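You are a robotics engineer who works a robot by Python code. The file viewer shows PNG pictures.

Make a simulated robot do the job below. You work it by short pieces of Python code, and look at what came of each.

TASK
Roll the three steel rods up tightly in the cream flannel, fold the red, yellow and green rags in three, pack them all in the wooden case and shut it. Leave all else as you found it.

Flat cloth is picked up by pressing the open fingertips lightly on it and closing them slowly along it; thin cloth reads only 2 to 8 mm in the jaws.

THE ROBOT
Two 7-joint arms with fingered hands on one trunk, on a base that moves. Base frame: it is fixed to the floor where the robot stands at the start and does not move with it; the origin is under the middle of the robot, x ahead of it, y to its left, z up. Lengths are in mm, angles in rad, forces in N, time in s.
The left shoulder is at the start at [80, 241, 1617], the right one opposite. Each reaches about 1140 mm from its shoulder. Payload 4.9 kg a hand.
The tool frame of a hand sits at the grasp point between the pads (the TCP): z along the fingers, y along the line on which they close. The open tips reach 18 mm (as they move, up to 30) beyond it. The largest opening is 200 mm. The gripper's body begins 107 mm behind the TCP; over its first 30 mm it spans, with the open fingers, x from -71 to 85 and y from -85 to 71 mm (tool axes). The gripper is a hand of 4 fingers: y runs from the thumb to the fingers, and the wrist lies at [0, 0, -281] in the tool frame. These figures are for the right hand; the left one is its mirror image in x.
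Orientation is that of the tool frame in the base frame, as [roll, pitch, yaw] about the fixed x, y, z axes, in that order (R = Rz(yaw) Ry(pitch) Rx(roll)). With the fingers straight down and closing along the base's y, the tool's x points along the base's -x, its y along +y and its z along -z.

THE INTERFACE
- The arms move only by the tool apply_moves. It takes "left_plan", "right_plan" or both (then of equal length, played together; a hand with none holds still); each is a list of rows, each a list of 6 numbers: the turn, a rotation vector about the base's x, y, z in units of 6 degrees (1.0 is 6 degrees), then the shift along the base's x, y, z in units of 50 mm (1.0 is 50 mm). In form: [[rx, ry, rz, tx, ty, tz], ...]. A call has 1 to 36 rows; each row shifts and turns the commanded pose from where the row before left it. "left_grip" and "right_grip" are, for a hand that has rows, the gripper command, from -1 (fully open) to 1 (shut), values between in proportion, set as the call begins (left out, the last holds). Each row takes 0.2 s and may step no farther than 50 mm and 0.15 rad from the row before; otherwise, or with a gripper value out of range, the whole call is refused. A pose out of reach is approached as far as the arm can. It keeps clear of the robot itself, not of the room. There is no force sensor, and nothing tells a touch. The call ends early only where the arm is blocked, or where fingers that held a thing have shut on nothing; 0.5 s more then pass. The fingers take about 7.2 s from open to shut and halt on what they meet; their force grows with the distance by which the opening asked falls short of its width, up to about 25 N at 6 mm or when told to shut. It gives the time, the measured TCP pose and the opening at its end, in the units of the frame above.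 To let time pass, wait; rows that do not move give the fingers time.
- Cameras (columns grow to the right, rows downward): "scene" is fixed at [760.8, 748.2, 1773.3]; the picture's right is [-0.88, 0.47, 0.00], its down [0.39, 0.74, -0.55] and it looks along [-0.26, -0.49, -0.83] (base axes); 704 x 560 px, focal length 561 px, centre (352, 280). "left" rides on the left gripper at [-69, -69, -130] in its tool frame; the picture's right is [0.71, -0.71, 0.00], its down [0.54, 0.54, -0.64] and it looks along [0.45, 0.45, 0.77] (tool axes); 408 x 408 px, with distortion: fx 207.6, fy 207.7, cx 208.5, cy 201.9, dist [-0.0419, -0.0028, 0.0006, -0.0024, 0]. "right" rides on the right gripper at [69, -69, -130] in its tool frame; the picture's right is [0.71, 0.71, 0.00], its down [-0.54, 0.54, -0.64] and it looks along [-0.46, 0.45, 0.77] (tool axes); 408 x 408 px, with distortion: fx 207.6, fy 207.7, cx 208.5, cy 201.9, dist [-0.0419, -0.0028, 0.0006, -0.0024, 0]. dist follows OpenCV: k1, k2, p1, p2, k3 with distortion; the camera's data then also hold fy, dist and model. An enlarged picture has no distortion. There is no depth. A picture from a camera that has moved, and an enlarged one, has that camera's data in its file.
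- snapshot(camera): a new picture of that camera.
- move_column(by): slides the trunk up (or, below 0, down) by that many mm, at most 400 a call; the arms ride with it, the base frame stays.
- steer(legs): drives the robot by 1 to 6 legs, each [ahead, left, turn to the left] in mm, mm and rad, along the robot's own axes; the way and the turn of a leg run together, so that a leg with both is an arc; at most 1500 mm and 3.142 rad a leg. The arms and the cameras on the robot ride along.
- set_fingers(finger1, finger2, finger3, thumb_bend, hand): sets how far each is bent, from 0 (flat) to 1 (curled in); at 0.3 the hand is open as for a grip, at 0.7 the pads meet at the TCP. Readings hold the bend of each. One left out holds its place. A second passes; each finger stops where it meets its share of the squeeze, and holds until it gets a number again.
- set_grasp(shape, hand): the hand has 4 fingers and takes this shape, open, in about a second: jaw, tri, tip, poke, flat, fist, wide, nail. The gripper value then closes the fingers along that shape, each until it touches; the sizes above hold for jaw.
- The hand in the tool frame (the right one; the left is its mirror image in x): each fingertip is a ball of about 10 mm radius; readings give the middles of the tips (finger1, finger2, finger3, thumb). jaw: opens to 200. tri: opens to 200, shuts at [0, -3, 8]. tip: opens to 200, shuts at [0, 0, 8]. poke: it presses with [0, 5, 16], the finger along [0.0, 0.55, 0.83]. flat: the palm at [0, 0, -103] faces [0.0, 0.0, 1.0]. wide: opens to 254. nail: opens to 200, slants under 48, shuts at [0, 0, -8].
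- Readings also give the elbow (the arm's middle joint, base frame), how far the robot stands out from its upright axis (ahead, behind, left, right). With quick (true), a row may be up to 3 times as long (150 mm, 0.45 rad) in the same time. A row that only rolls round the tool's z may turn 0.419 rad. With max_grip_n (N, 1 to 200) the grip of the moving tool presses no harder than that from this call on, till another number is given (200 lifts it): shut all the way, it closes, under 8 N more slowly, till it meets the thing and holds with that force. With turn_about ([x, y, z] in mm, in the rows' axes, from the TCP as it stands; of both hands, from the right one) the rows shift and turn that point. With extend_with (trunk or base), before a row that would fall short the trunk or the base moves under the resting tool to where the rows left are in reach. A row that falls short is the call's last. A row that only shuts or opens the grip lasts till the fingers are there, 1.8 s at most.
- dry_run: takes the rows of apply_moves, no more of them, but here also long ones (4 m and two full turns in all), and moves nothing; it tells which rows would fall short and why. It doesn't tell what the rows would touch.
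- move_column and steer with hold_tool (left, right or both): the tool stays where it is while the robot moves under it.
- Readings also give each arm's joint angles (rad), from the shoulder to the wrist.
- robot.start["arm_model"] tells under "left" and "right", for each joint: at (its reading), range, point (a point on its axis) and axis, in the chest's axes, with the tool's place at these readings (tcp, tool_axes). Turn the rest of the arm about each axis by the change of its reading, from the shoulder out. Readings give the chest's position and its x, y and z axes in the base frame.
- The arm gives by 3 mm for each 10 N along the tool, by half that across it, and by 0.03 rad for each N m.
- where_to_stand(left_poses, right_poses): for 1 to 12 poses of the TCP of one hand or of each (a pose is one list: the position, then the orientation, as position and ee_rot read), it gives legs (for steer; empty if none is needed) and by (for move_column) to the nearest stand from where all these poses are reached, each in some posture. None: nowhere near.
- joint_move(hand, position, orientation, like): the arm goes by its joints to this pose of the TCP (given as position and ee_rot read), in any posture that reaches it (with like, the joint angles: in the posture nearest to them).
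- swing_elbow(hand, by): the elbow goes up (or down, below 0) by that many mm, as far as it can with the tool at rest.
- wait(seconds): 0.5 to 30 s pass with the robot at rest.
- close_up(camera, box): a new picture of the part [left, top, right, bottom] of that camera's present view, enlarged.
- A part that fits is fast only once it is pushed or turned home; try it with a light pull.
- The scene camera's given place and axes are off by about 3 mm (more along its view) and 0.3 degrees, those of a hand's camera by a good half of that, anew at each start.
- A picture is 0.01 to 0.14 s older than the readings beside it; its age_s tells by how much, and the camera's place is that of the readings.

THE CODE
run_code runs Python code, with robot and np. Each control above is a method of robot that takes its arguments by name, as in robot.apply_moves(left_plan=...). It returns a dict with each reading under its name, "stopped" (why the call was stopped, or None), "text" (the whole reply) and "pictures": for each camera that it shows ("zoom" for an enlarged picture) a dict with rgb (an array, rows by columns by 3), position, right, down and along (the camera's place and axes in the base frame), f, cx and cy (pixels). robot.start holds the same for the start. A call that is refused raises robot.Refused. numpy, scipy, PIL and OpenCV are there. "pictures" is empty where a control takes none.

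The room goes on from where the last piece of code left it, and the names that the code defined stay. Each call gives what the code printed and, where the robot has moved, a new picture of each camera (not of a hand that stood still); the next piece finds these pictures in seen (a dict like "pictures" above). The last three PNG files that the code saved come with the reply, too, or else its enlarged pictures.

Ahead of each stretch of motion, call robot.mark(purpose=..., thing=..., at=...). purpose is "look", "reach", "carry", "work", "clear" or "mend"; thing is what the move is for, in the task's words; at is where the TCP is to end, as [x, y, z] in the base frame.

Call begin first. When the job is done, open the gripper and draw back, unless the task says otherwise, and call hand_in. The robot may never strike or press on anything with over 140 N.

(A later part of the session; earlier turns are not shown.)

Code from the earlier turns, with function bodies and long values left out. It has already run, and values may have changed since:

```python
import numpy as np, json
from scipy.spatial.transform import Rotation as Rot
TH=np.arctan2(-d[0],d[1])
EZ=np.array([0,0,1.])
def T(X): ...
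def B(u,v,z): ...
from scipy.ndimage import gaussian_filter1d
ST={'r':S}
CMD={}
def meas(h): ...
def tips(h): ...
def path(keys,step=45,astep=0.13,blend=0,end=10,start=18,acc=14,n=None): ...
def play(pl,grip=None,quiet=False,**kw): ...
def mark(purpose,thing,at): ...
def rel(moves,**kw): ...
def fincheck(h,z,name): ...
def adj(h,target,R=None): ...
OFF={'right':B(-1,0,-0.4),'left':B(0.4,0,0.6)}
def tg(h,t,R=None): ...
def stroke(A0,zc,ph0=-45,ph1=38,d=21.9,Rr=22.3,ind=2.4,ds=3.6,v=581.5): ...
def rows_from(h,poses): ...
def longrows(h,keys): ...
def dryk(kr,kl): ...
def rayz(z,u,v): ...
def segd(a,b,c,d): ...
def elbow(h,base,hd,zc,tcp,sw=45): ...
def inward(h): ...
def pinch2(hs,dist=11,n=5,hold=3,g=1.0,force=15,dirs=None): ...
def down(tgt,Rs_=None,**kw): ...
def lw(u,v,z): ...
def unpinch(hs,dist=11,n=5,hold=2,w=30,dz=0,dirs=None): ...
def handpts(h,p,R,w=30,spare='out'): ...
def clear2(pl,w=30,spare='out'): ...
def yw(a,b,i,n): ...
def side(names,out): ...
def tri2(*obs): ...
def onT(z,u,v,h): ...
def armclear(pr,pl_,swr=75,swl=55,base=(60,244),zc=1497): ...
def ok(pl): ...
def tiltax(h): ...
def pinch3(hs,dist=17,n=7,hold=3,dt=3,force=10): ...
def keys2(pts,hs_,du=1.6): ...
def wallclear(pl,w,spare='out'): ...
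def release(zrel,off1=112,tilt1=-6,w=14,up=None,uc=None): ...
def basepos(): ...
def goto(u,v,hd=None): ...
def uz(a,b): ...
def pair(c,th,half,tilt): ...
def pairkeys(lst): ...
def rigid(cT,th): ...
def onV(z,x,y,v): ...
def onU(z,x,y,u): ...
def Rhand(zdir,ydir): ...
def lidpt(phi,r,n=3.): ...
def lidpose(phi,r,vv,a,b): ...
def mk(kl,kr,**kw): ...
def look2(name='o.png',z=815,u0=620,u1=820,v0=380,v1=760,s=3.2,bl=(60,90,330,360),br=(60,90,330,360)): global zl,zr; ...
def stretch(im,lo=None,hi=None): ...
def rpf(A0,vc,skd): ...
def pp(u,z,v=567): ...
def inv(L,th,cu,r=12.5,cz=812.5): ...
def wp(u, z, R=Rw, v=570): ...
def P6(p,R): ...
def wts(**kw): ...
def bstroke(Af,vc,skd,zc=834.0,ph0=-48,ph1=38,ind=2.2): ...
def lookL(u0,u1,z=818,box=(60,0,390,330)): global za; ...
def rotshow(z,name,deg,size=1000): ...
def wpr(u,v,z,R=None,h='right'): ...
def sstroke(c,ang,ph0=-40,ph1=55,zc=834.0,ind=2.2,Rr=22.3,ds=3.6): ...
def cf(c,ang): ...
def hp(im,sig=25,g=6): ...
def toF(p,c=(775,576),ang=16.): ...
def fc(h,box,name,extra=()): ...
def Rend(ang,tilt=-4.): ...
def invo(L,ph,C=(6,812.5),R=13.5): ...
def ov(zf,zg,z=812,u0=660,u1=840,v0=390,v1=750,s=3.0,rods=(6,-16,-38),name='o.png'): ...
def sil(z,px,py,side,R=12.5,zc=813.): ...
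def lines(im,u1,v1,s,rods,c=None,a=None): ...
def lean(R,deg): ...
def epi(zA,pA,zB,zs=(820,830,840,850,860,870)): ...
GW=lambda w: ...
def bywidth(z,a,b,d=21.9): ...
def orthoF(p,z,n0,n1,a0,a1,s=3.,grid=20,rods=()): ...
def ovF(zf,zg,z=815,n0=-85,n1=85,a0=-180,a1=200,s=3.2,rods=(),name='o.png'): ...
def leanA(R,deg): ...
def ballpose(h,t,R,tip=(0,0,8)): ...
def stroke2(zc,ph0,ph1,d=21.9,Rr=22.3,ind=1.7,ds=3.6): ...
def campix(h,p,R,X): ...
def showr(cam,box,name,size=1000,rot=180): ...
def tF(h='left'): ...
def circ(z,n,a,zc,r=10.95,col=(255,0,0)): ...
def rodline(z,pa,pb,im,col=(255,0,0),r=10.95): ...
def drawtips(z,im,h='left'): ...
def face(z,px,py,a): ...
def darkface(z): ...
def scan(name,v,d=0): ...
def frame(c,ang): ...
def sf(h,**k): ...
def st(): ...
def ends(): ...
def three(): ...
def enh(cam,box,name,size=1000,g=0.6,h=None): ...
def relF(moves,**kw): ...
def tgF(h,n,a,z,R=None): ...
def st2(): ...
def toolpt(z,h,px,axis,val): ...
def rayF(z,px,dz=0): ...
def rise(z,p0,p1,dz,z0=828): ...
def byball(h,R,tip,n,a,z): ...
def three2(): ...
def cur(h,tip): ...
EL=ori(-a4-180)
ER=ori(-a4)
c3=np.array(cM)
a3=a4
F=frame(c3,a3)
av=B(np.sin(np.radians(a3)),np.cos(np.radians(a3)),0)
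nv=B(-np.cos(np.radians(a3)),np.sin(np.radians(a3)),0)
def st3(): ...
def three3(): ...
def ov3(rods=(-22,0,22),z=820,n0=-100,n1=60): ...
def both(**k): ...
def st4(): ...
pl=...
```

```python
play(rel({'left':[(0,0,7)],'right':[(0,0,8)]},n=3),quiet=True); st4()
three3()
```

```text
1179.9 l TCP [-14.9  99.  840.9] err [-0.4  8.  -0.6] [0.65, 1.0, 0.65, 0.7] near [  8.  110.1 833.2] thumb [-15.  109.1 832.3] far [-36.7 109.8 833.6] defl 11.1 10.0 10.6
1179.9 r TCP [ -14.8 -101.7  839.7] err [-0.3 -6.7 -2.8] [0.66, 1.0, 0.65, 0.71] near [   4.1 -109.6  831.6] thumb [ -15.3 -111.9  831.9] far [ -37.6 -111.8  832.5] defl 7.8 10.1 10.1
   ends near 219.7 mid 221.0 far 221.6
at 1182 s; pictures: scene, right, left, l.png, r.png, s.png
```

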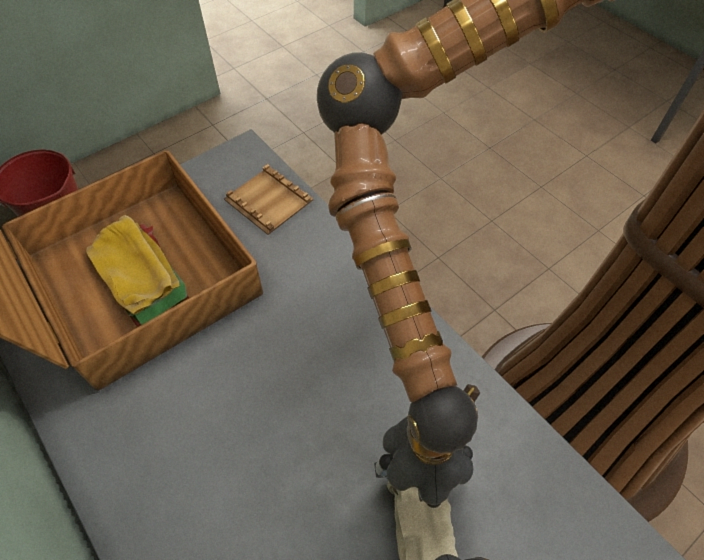

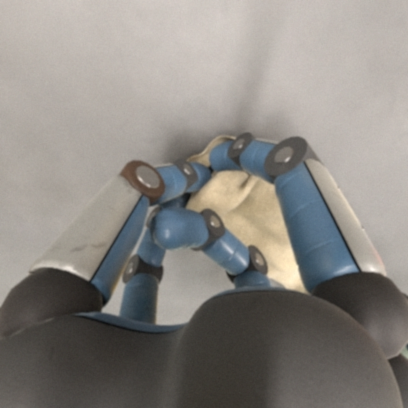

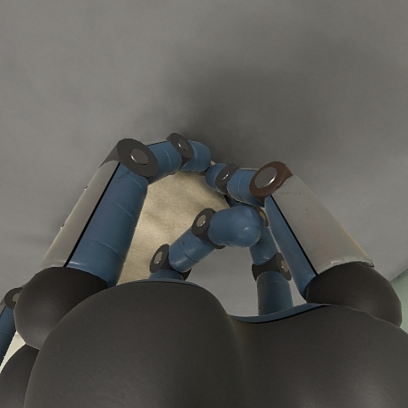

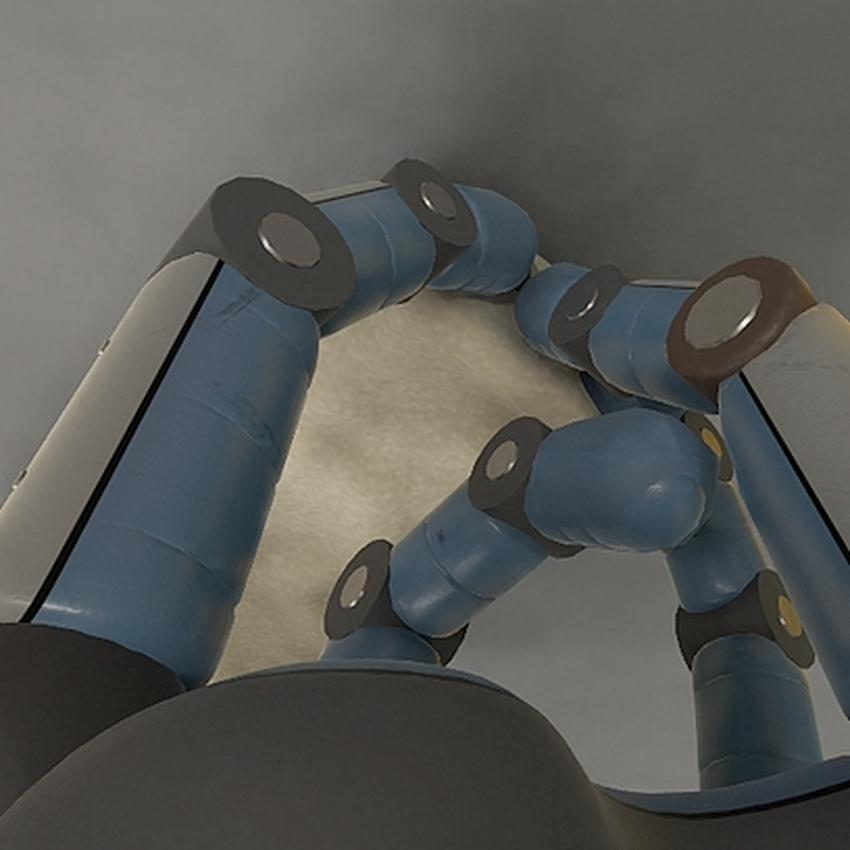

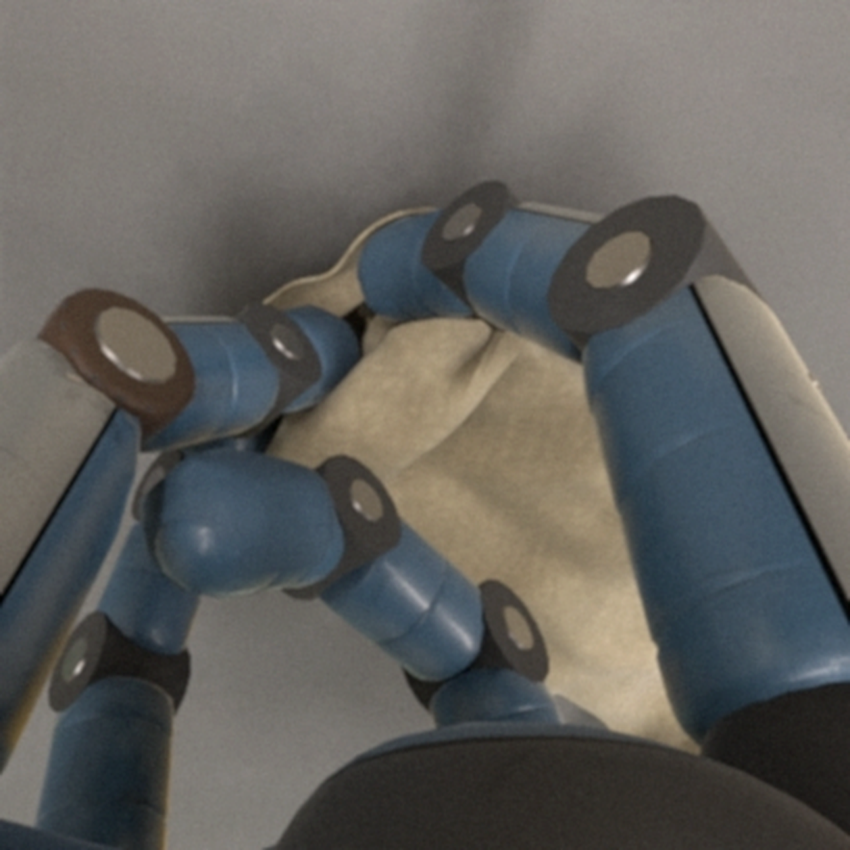

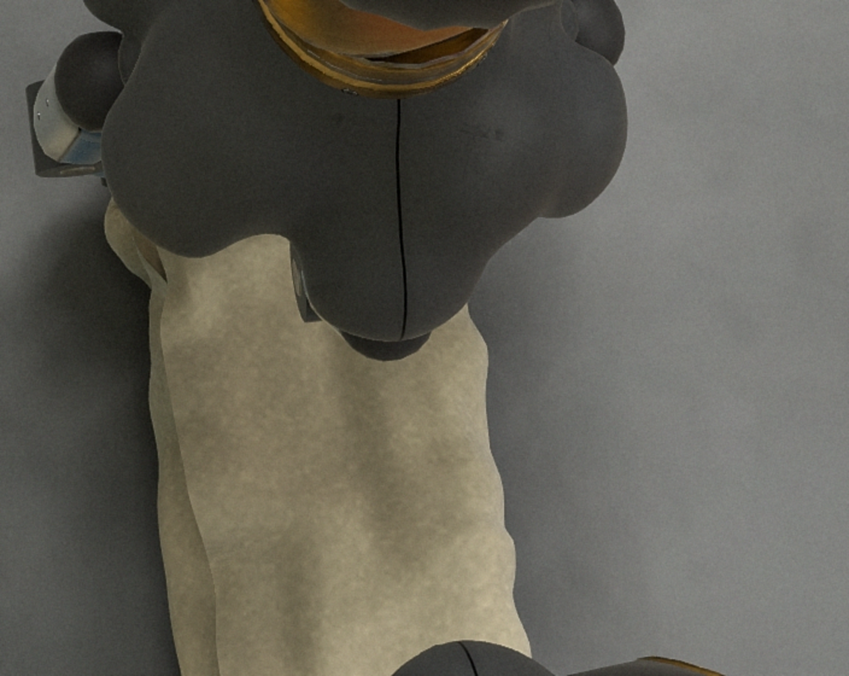

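```python
r=robot.snapshot(camera='right'); print(r['text']); ST['r']=r if 'left_fingertips' in r else ST['r']; st4()
```

```text
taken
1179.9 l TCP [-14.9  99.  840.9] err [-0.4  8.  -0.6] [0.65, 1.0, 0.65, 0.7] near [  8.  110.1 833.2] thumb [-15.  109.1 832.3] far [-36.7 109.8 833.6] defl 11.1 10.0 10.6
1179.9 r TCP [ -14.8 -101.7  839.7] err [-0.3 -6.7 -2.8] [0.66, 1.0, 0.65, 0.71] near [   4.1 -109.6  831.6] thumb [ -15.3 -111.9  831.9] far [ -37.6 -111.8  832.5] defl 7.8 10.1 10.1
   ends near 219.7 mid 221.0 far 221.6
at 1183 s; pictures: none, as the robot has not moved
```

```python
ST['r']=robot.wait(seconds=0.5); st4(); print(ST['r']['right_fingertips'],ST['r']['left_fingertips'])
enh('right',[160,110,300,250],'r.png',size=850,g=0.95)
```

```text
1183.6 l TCP [-14.9  99.2 840.9] err [-0.4  8.2 -0.6] [0.65, 1.0, 0.65, 0.7] near [  8.  110.3 833.2] thumb [-15.  109.3 832.3] far [-36.7 110.  833.6] defl 11.1 10.0 10.6
1183.6 r TCP [ -15.  -101.4  839.9] err [-0.5 -6.4 -2.6] [0.66, 1.0, 0.65, 0.7] near [   3.9 -109.3  831.8] thumb [ -15.5 -111.6  832.1] far [ -37.8 -111.5  832.7] defl 7.8 10.1 10.1
   ends near 219.6 mid 220.9 far 221.5
[[18.9, -7.8, 8.2], [-0.2, -26.2, -58.8], [-22.8, -10.1, 7.3], [-0.5, -10.1, 7.9]] [[-22.9, -11.1, 7.7], [0.0, -26.1, -57.4], [21.8, -10.6, 7.5], [0.1, -10.0, 8.7]]
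at 1184 s; pictures: scene, right, r.png
```

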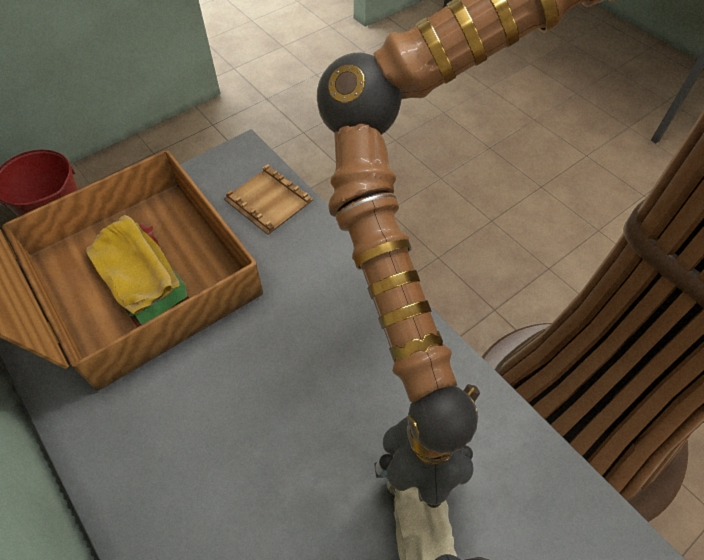

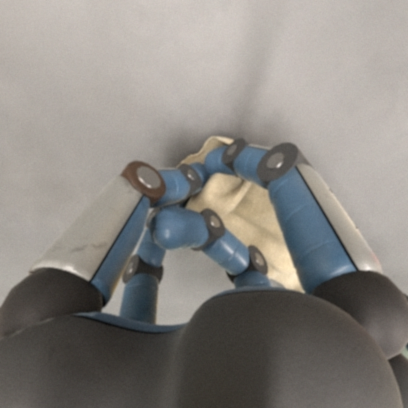

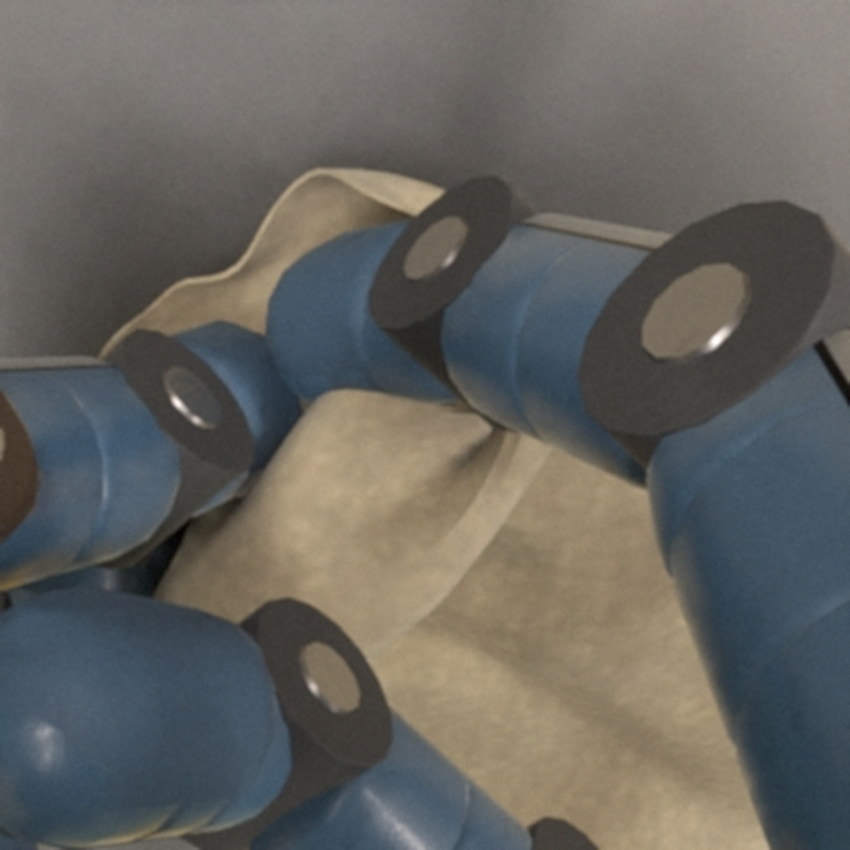

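```python
for i in range(6):
    r=ST['r']=robot.wait(seconds=0.5)
    L=np.array(tF('left'));R_=np.array(tF('right'))
    print(r['t'],'R',r['right_bend'],r['right_fingertips'][0],r['right_fingertips'][3],r['right_fingertips'][2],'L',r['left_fingertips'][0],r['left_fingertips'][2],np.round([np.linalg.norm(L[i]-R_[i]) for i in (0,3,2)],1))
st4()
```

```text
1184.2 R [0.63, 1.0, 0.65, 0.7] [28.1, -8.1, 8.1] [0.6, -8.8, 7.5] [-22.8, -10.1, 7.3] L [-22.9, -11.1, 7.7] [21.8, -10.6, 7.5] [220.1 219.6 221.5]
1184.8 R [0.66, 1.0, 0.65, 0.71] [18.8, -8.1, 8.2] [0.5, -10.1, 7.5] [-22.8, -10.1, 7.3] L [-22.9, -11.1, 7.7] [21.8, -10.6, 7.5] [220.  220.9 221.5]
1185.4 R [0.64, 1.0, 0.65, 0.7] [24.8, -8.2, 7.5] [0.5, -10.1, 7.5] [-22.8, -10.1, 7.3] L [-22.9, -11.1, 7.7] [21.8, -10.6, 7.5] [220.  220.8 221.5]
1186.0 R [0.65, 1.0, 0.65, 0.71] [21.6, -8.5, 9.5] [0.5, -10.1, 7.5] [-22.8, -10.1, 7.3] L [-22.9, -11.1, 7.7] [21.8, -10.6, 7.5] [220.3 220.8 221.4]
1186.6 R [0.64, 1.0, 0.65, 0.7] [24.7, -8.3, 8.2] [0.5, -10.1, 7.5] [-22.8, -10.1, 7.3] L [-22.9, -11.1, 7.7] [21.8, -10.6, 7.5] [220.1 220.8 221.5]
1187.2 R [0.65, 1.0, 0.65, 0.7] [22.7, -8.2, 8.8] [0.1, -9.0, 7.6] [-22.8, -10.1, 7.3] L [-22.9, -11.1, 7.7] [21.8, -10.6, 7.5] [220.  219.7 221.4]
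1187.2 l TCP [-15.   99.1 840.9] err [-0.5  8.1 -0.6] [0.65, 1.0, 0.65, 0.7] near [  7.9 110.2 833.2] thumb [-15.1 109.2 832.3] far [-36.8 109.9 833.6] defl 11.1 10.0 10.6
1187.2 r TCP [ -15.  -101.4  839.9] err [-0.5 -6.4 -2.6] [0.65, 1.0, 0.65, 0.7] near [   7.7 -109.8  831.2] thumb [ -14.9 -110.5  832.4] far [ -37.8 -111.5  832.7] defl 8.2 9.0 10.1
   ends near 220.0 mid 219.7 far 221.4
at 1187 s; pictures: scene
```

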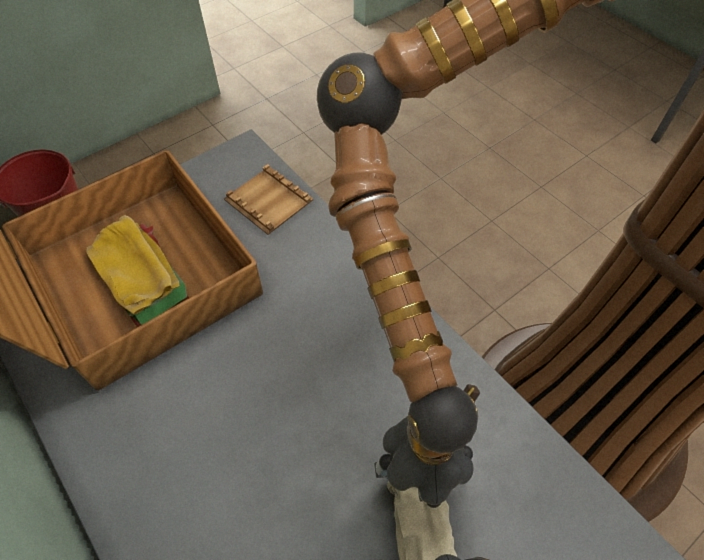

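```python
def samp(r):
    ST['r']=r; L=np.array(tF('left'));R_=np.array(tF('right'))
    print(r['t'],'R',r['right_bend'],r['right_fingertips'][0],r['right_fingertips'][3],r['right_fingertips'][2],'L',r['left_fingertips'][0],r['left_fingertips'][3],r['left_fingertips'][2],np.round([np.linalg.norm(L[i]-R_[i]) for i in (0,3,2)],1))
samp(robot.set_fingers(hand='right',finger1=0.638))
for i in range(3): samp(robot.wait(seconds=0.5))
st4(); three3()
```

```text
1188.7 R [0.66, 1.0, 0.65, 0.7] [19.9, -9.2, 7.6] [0.6, -9.7, 8.1] [-22.8, -10.1, 7.3] L [-22.9, -11.1, 7.7] [0.1, -10.0, 8.7] [22.0, -11.2, 8.5] [220.5 220.  221.6]
1189.3 R [0.61, 1.0, 0.65, 0.71] [32.4, -9.3, 9.9] [0.6, -9.7, 8.1] [-22.8, -10.1, 7.3] L [-22.9, -11.1, 7.7] [0.1, -10.0, 8.7] [22.0, -11.2, 8.5] [221.  220.  221.6]
1189.9 R [0.66, 1.0, 0.65, 0.7] [20.1, -9.1, 8.6] [0.6, -9.7, 8.1] [-22.8, -10.1, 7.3] L [-22.9, -11.1, 7.7] [0.1, -10.0, 8.7] [22.0, -11.2, 8.5] [220.4 220.  221.6]
1190.5 R [0.61, 1.0, 0.65, 0.71] [32.0, -8.7, 10.3] [0.6, -9.7, 8.1] [-22.8, -10.1, 7.3] L [-22.9, -11.1, 7.7] [0.1, -10.0, 8.7] [22.0, -11.2, 8.5] [220.4 220.  221.6]
1190.5 l TCP [-15.   99.  840.9] err [-0.5  8.  -0.6] [0.65, 1.0, 0.65, 0.7] near [  7.9 110.1 833.2] thumb [-15.1 109.  832.3] far [-37.  110.3 832.6] defl 11.1 10.0 11.2
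1190.5 r TCP [ -14.9 -101.2  839.9] err [-0.4 -6.2 -2.6] [0.61, 1.0, 0.65, 0.71] near [  17.1 -110.1  829.7] thumb [ -14.3 -111.   831.9] far [ -37.7 -111.3  832.7] defl 8.7 9.7 10.1
   ends near 220.4 mid 220.0 far 221.6
at 1192 s; pictures: scene, l.png, r.png, s.png
```

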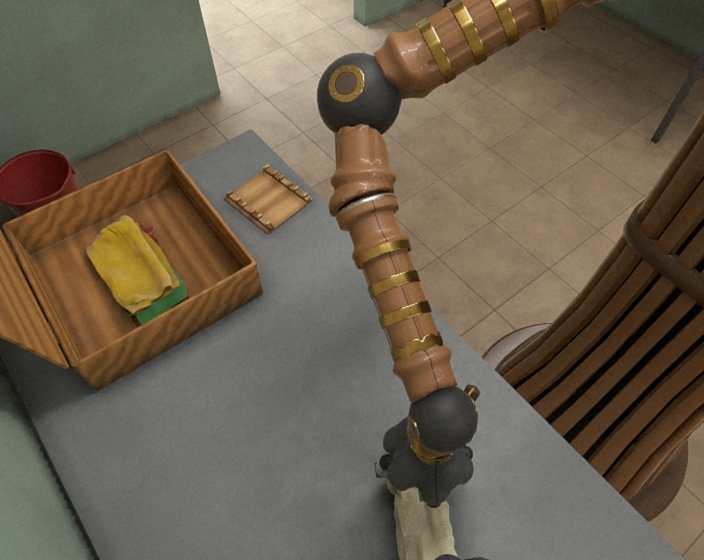

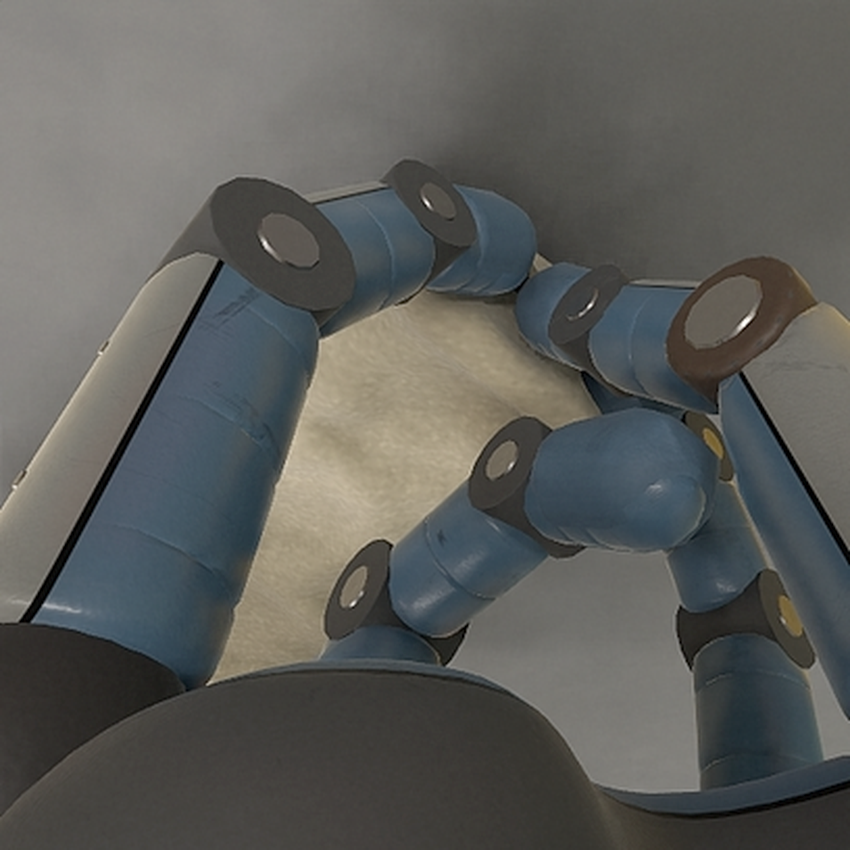

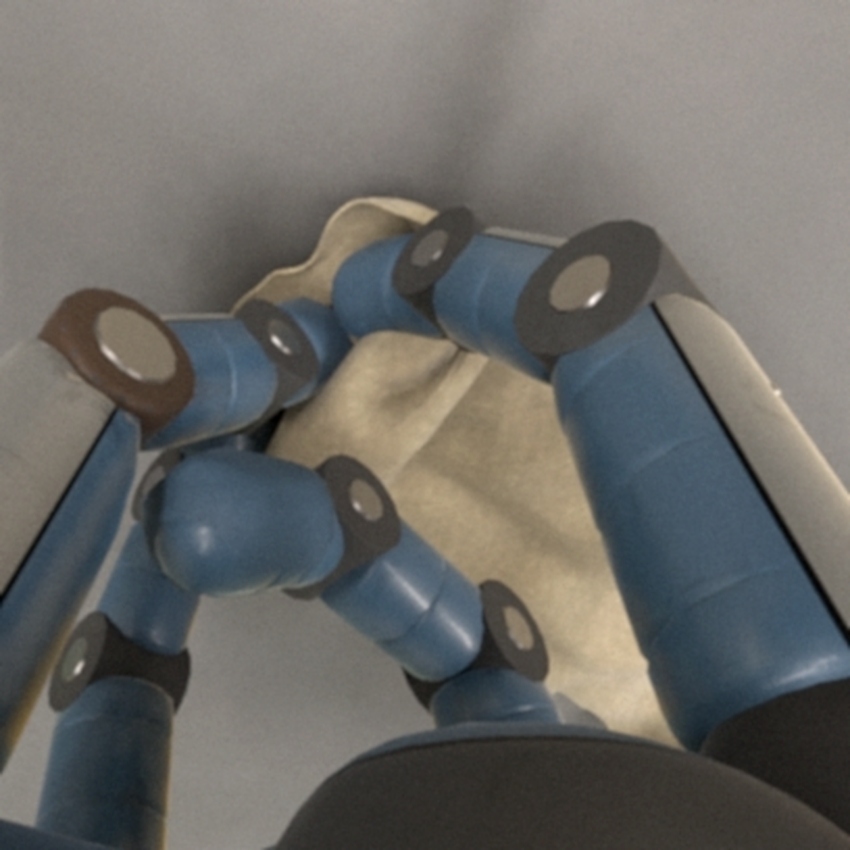

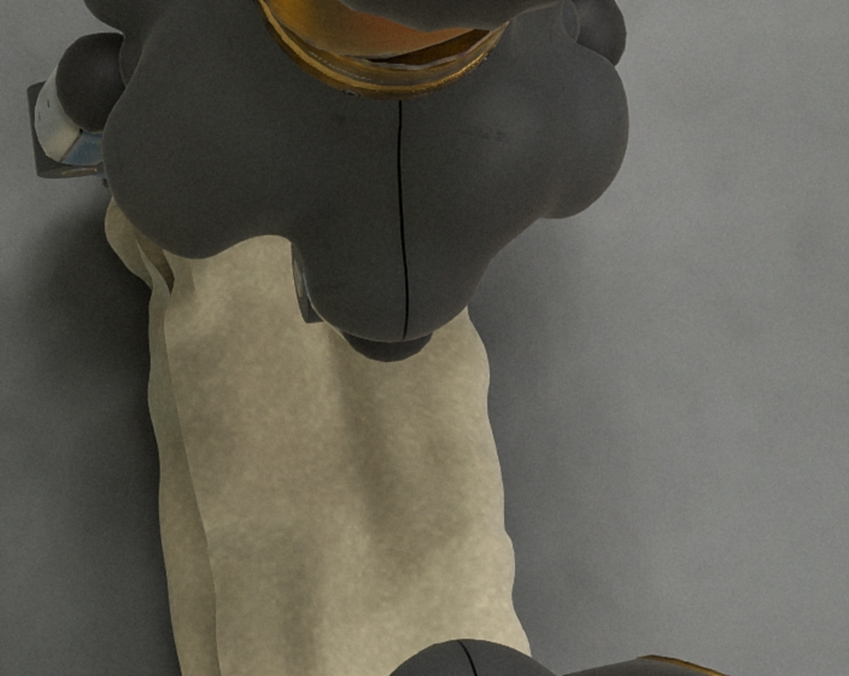

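```python
samp(robot.set_fingers(hand='right',finger1=0.668))
for i in range(2): samp(robot.wait(seconds=0.5))
st4()
```

```text
1193.7 R [0.65, 1.0, 0.65, 0.7] [20.9, -8.8, 8.5] [0.6, -9.7, 8.1] [-22.8, -10.1, 7.3] L [-22.9, -11.1, 7.7] [0.1, -10.0, 8.7] [22.0, -11.2, 8.5] [220.2 220.1 221.7]
1194.3 R [0.66, 1.0, 0.65, 0.7] [19.2, -9.1, 8.2] [0.6, -9.7, 8.1] [-22.8, -10.1, 7.3] L [-22.9, -11.1, 7.7] [0.1, -10.0, 8.7] [22.0, -11.2, 8.5] [220.5 220.1 221.7]
1194.8 R [0.66, 1.0, 0.65, 0.7] [19.7, -8.8, 8.0] [0.6, -9.7, 8.1] [-22.8, -10.1, 7.3] L [-22.9, -11.1, 7.7] [0.1, -10.0, 8.7] [22.0, -11.2, 8.5] [220.2 220.1 221.8]
1194.8 l TCP [-14.9  99.  840.8] err [-0.4  8.  -0.7] [0.65, 1.0, 0.65, 0.7] near [  8.  110.1 833.1] thumb [-15.  109.1 832.2] far [-36.9 110.4 832.5] defl 11.1 10.0 11.2
1194.8 r TCP [ -15.1 -101.2  839.9] err [-0.6 -6.2 -2.6] [0.66, 1.0, 0.65, 0.7] near [   4.6 -110.1  832. ] thumb [ -14.5 -111.   831.9] far [ -37.9 -111.4  832.7] defl 8.8 9.7 10.1
   ends near 220.2 mid 220.1 far 221.8
at 1195 s; pictures: scene
```

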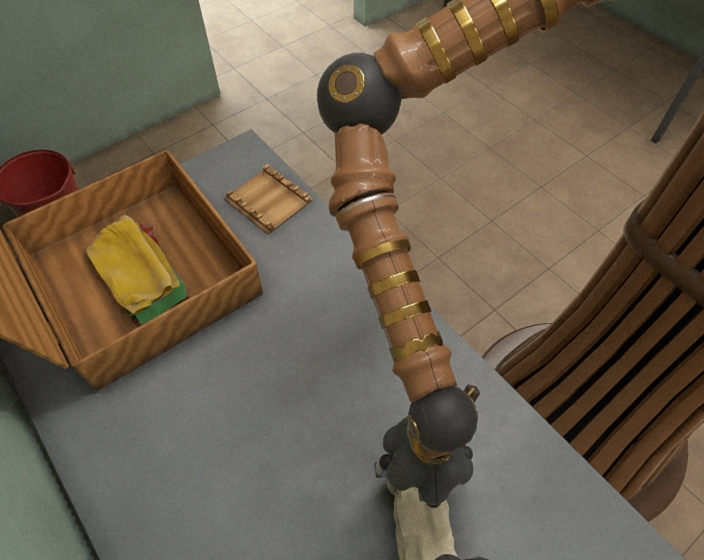

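```python
play(rel({'left':[(0,0,-16)],'right':[(0,0,-16)]},n=3),quiet=True); samp(ST['r']); st4()
three3()
```

```text
1196.2 R [0.65, 1.0, 0.64, 0.7] [22.6, -9.1, 8.4] [0.0, -10.0, 7.5] [-22.8, -10.1, 7.3] L [-22.0, -11.0, 7.9] [0.3, -11.1, 7.4] [22.7, -10.4, 7.0] [220.5 221.5 221. ]
1196.2 l TCP [-15.3  98.9 825.9] err [-0.8  7.9  0.4] [0.65, 1.0, 0.65, 0.7] near [  6.8 109.9 818.1] thumb [-15.5 110.1 818.6] far [-37.9 109.5 819.1] defl 11.0 11.1 10.4
1196.2 r TCP [ -15.6 -101.3  824. ] err [-1.1 -6.3 -2.5] [0.65, 1.0, 0.64, 0.7] near [   7.  -110.6  815.7] thumb [ -15.6 -111.4  816.6] far [ -38.4 -111.5  816.8] defl 9.1 10.0 10.1
   ends near 220.5 mid 221.5 far 221.0
at 1197 s; pictures: scene, right, left, l.png, r.png, s.png
```

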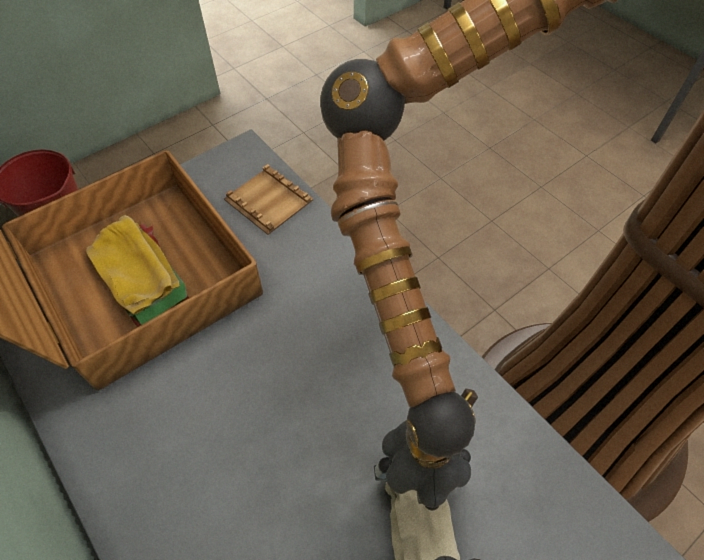

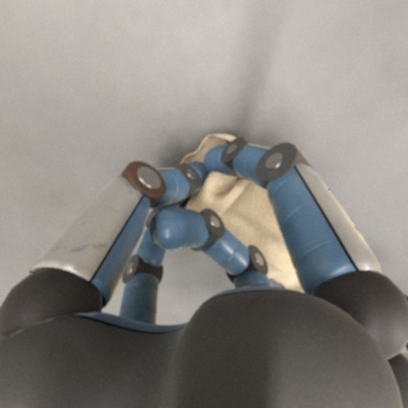

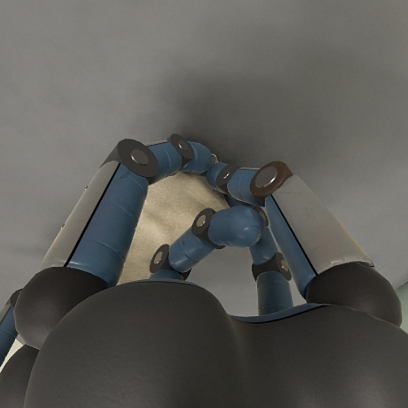

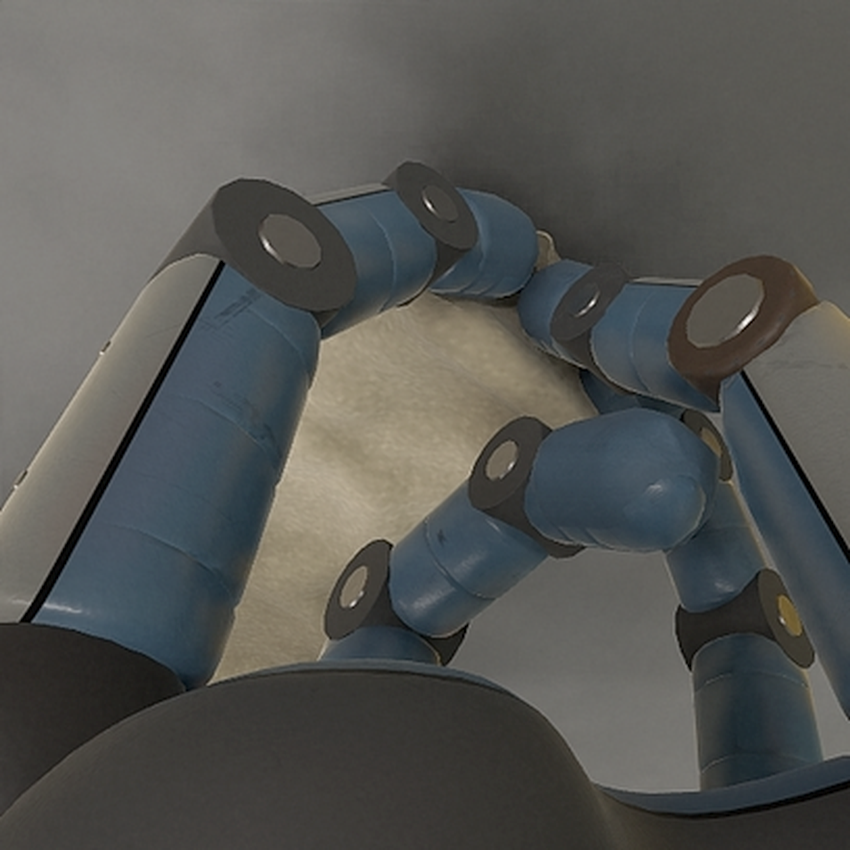

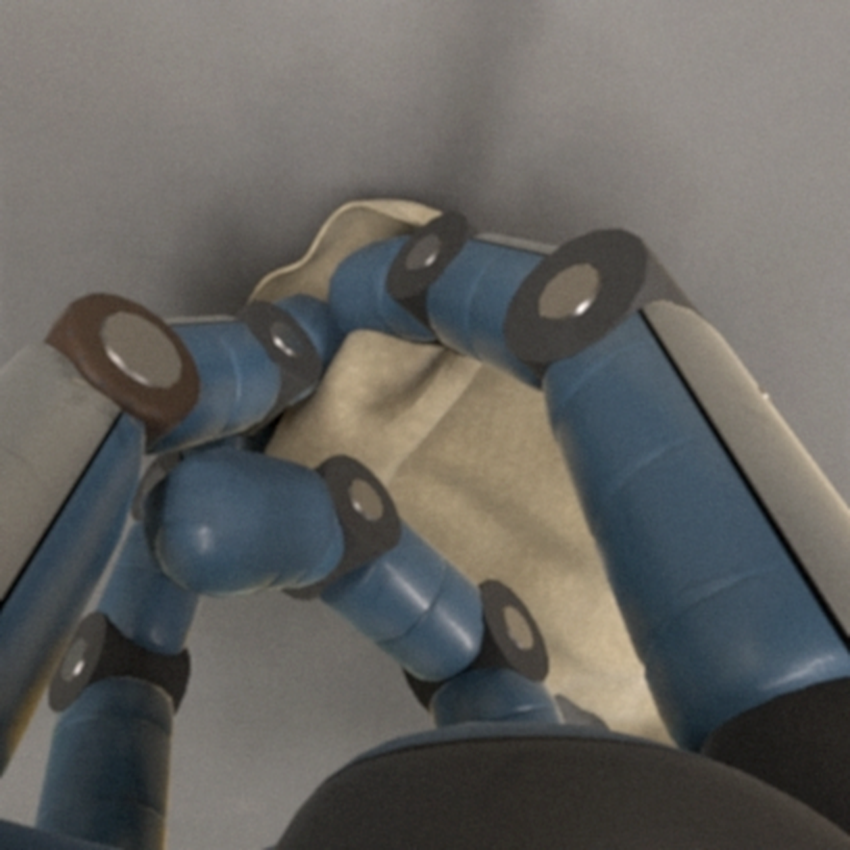

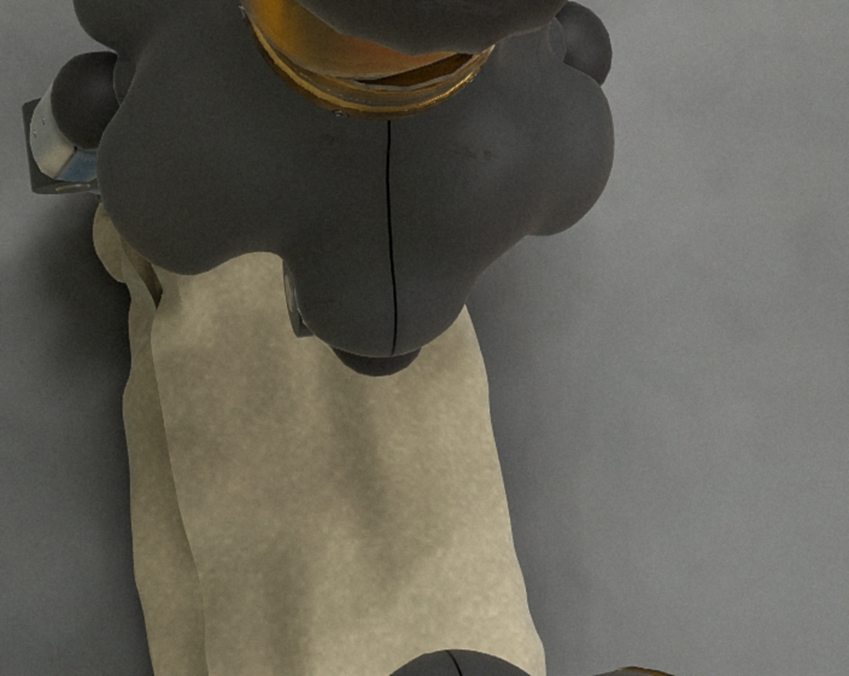

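```python
play(rel({'left':[(0,0,-5)],'right':[(0,0,-6)]},n=2),quiet=True); samp(ST['r']); st4()
print([np.round(T(CMD[h][0]+OFF[h]),1) for h in ('left','right')])
```

```text
1197.9 R [0.64, 1.0, 0.65, 0.7] [23.9, -9.2, 8.2] [-0.2, -10.0, 7.9] [-22.8, -10.1, 7.3] L [-20.7, -10.7, 6.4] [0.0, -9.5, 8.2] [22.7, -10.4, 7.0] [220.6 220.2 221.2]
1197.9 l TCP [-15.6  99.4 822. ] err [-1.1  8.4  1.5] [0.66, 1.0, 0.65, 0.7] near [  5.1 110.1 815.7] thumb [-15.6 109.  813.9] far [-38.3 110.  815.2] defl 10.7 9.5 10.4
1197.9 r TCP [ -16.2 -101.1  820. ] err [-1.7 -6.1 -0.5] [0.64, 1.0, 0.65, 0.7] near [   7.6 -110.5  811.9] thumb [ -16.5 -111.2  812.2] far [ -39.1 -111.2  812.9] defl 9.2 10.0 10.1
   ends near 220.6 mid 220.2 far 221.2
[array([748. , 643.7, 820.5]), array([650.3, 485.4, 820.5])]
at 1198 s; pictures: scene, right, left
```

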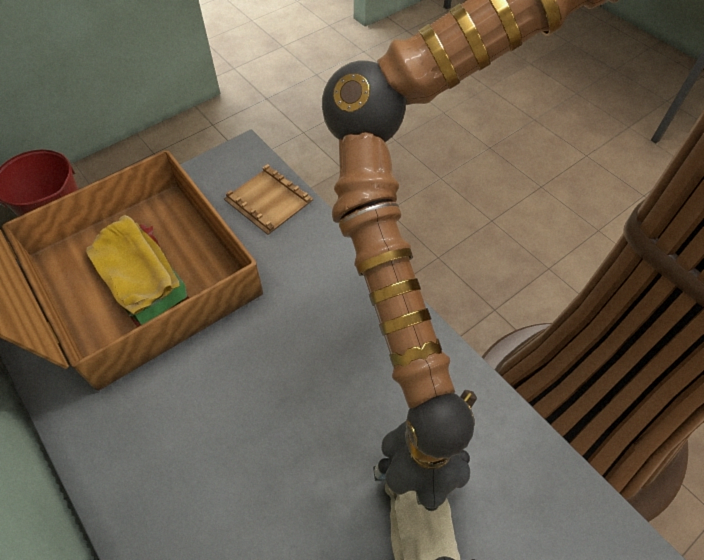

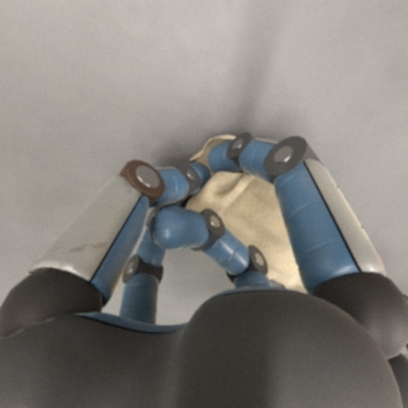

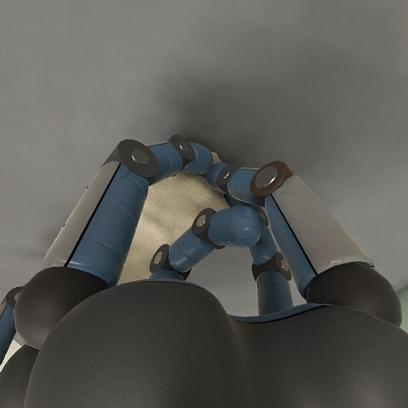

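```python
def basexy(r):
    b=np.array(r['robot x, y, heading'] if 'robot x, y, heading' in r else r['robot_xy_heading'],float); return b
print([k for k in ST['r'] if 'robot' in k or 'head' in k])
```

```text
['robot x, y, heading']
at 1198 s; pictures: none, as the robot has not moved
```

```python
def drive(leg):
    x0,y0,h0=ST['r']['robot x, y, heading']
    r=robot.steer(legs=[[float(v) for v in leg]]); ST['r']=r
    x1,y1,h1=r['robot x, y, heading']; Rz=Rot.from_rotvec([0,0,h1-h0])
    for h in ('left','right'):
        p,R=CMD[h]; CMD[h]=(Rz.apply(p-np.array([x0,y0,0]))+np.array([x1,y1,0]),Rz*R)
    print('steer',r['stopped'],np.round(basepos()[0],1),basepos()[1]); return r
def st5():
    r=ST['r']; P={h:np.array(tips(h)) for h in ('left','right')}
    ax=meas('left')[0]-meas('right')[0]; ax[2]=0; ax/=np.linalg.norm(ax); nn=np.cross(EZ,ax)
    for h in ('left','right'):
        e=meas(h)[0]-CMD[h][0]-OFF[h]; ft=np.array(r[h+'_fingertips'])
        print('%.1f'%r['t'],h[0],'TCP',T(meas(h)[0]).round(1),'err',np.round([e@nn,e@ax,e[2]],1),'near',ft[0],'thumb',ft[3],'far',ft[2])
    print('   ends near %.1f mid %.1f far %.1f'%tuple(np.linalg.norm(P['left'][i]-P['right'][i]) for i in (0,3,2)))
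mark('carry','flannel roll with the three steel rods',B(742,-183,828))
play(rel({'left':[(0,0,11)],'right':[(0,0,12.5)]},n=3),quiet=True); st5()
drive([0,-15,0]); st5()
play(rel({'left':[(0,0,3)],'right':[(0,0,3)]},n=1),quiet=True); st5()
```

```text
1199.2 l TCP [752.9 650.3 831.2] err [-0.7  8.2 -0.3] near [-22.3 -10.9   7.6] thumb [ 0.  -9.5  8.2] far [ 22.1 -10.7   7.8]
1199.2 r TCP [647.6 480.  830.6] err [-0.5 -6.  -2.4] near [23.9 -9.2  8.2] thumb [ -0.2 -10.    7.9] far [-22.8 -10.1   7.3]
   ends near 220.5 mid 219.9 far 221.3
steer None [ 59.3 534.4] 0.168
1200.6 l TCP [752.9 635.1 831.2] err [ 0.3  5.5 -0.3] near [-22.2 -10.5   8.3] thumb [ 0.  -9.5  8.2] far [ 22.1 -10.7   7.8]
1200.6 r TCP [647.5 464.8 830.6] err [ 0.9 -8.7 -2.4] near [20.2 -9.   7. ] thumb [ -0.2 -10.    7.9] far [-22.8 -10.1   7.3]
   ends near 219.9 mid 220.0 far 221.3
1201.5 l TCP [752.7 635.7 834.1] err [ 0.8  6.  -0.4] near [-22.2 -10.5   8.3] thumb [ 0.  -9.5  8.2] far [ 22.1 -10.7   7.8]
1201.5 r TCP [647.7 465.1 833.3] err [ 0.9 -8.3 -2.7] near [21.7 -9.1  7.4] thumb [ -0.2 -10.    7.9] far [-22.8 -10.1   7.3]
   ends near 220.0 mid 220.0 far 221.3
at 1202 s; pictures: scene, right, left
```

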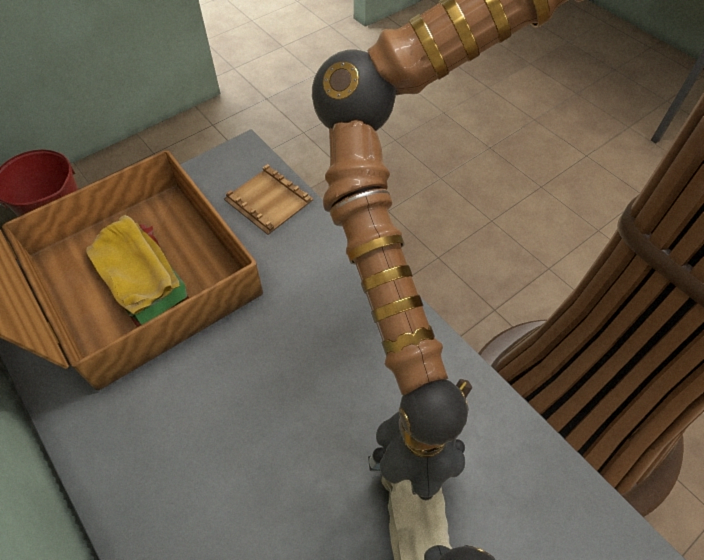

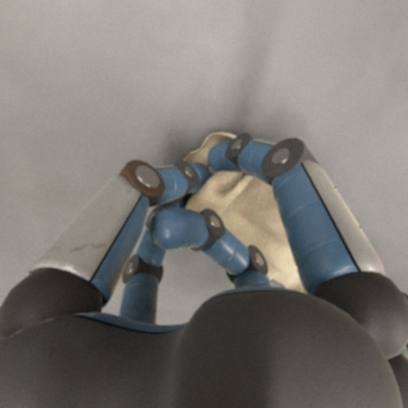

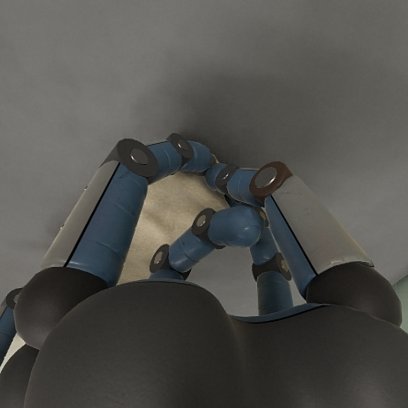

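```python
def pair(keys,n,tilt=0.):
    """rigid motion of both hands; keys: list of (du,dv,dz,dyaw_deg) cumulative; tilt: tops inward by deg at end"""
    C=(CMD['left'][0]+CMD['right'][0])/2
    K=np.array([[0,0,0,0]]+[list(k) for k in keys],float)
    d=np.r_[0,np.cumsum(np.maximum(np.linalg.norm(np.diff(K[:,:3],axis=0),axis=1),np.abs(np.diff(K[:,3]))*4))]
    N=400; ss=np.linspace(0,d[-1],N+1); Pd=np.stack([np.interp(ss,d,K[:,j]) for j in range(4)],1)
    if len(keys)>1:
        pad=np.r_[2*Pd[0]-Pd[:0:-1],Pd,2*Pd[-1]-Pd[-2::-1]]; Pd=gaussian_filter1d(pad,N*0.05,axis=0,mode='nearest')[N:2*N+1]
    x=np.arange(1,n+1)/n; s=0.25*x+0.75*(x*x*(3-2*x))
    out={h:[] for h in ('left','right')}
    for si in s:
        k=np.array([np.interp(si*d[-1],ss,Pd[:,j]) for j in range(4)]); Rz=Rot.from_rotvec([0,0,np.radians(k[3])])
        for h in out:
            p,R=CMD[h]; piv=p+R.apply([0,-10,8]); inward=R.apply([0,1,0]); inward[2]=0; inward/=np.linalg.norm(inward)
            Rt=Rot.from_rotvec(np.cross(EZ,inward)*np.radians(tilt)*si)
            p2=piv+Rt.apply(p-piv); R2=Rt*R
            out[h].append((C+B(*k[:3])+Rz.apply(p2-C),Rz*R2))
    return out
Cm=T((meas('left')[0]+meas('right')[0])/2); (bu,bv),hd=basepos(); print(Cm,bu,bv,hd)
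ax=T(meas('left')[0])-T(meas('right')[0]); ang=np.degrees(np.arctan2(ax[0],ax[1])); print(ang)
du=bu+665-Cm[0]; dv=bv-143.7-Cm[1]; dz=975-Cm[2]; dy=ang-1.0-np.degrees(TH-hd); print(du,dv,dz,dy)
pl=pair([(0,0,30,0),(du,dv,dz,dy)],14,tilt=4)
print(ok(pl)); print([np.round(T(pl[h][-1][0]),1) for h in pl],[np.round(T(pl[h][-1][1].apply([0,0,1])),3) for h in pl])
print(max(np.linalg.norm(np.diff(np.array([p for p,_ in pl[h]]),axis=0),axis=1).max() for h in pl))
```

```text
[700.2 550.4 833.7] 59.345770247978535 534.2651865447291 0.168
31.60656949519817
24.129282415186253 -159.8646479184011 141.29999999999995 30.31022465401289
True
[array([725.9, 483.4, 976.5]), array([725.3, 298.9, 976.5])] [array([ 0. ,  0.1, -1. ]), array([-0. , -0.1, -1. ])]
24.68716203125048
at 1202 s; pictures: scene, right
```

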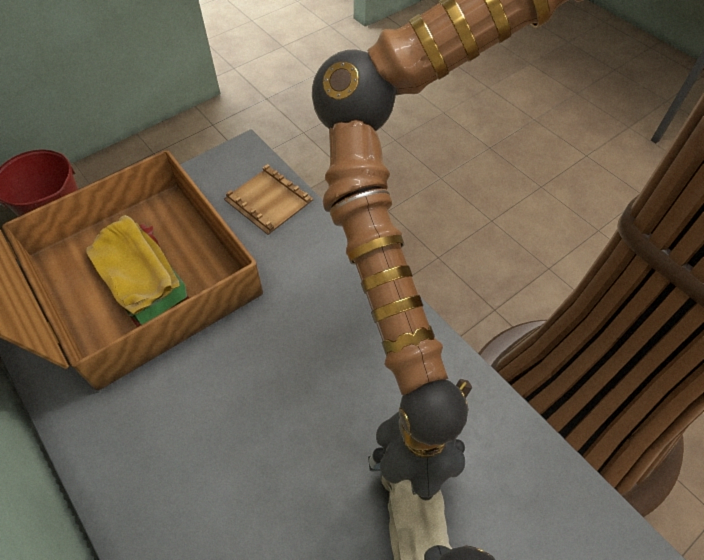

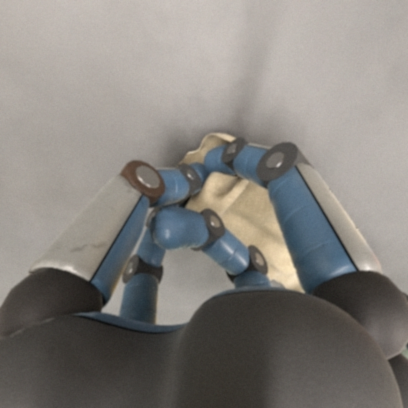

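```python
play(pl,quiet=True); st5()
enh('left',[60,60,340,340],'l.png',size=800,g=0.8); enh('right',[80,50,360,330],'r.png',size=800,g=0.95)
```

```text
1205.3 l TCP [726.5 486.7 972.7] err [ 1.1  4.  -2.4] near [-23.4 -11.3   8.7] thumb [ 0.  -9.5  8.2] far [ 23.2 -10.7   7.9]
1205.3 r TCP [721.8 288.6 974.9] err [  1.6 -11.   -1.7] near [ 24.2 -10.1   7.8] thumb [ 0.9 -5.5  5.1] far [-23.  -11.9   7.7]
   ends near 220.6 mid 214.2 far 222.0
at 1206 s; pictures: scene, right, left, l.png, r.png
```

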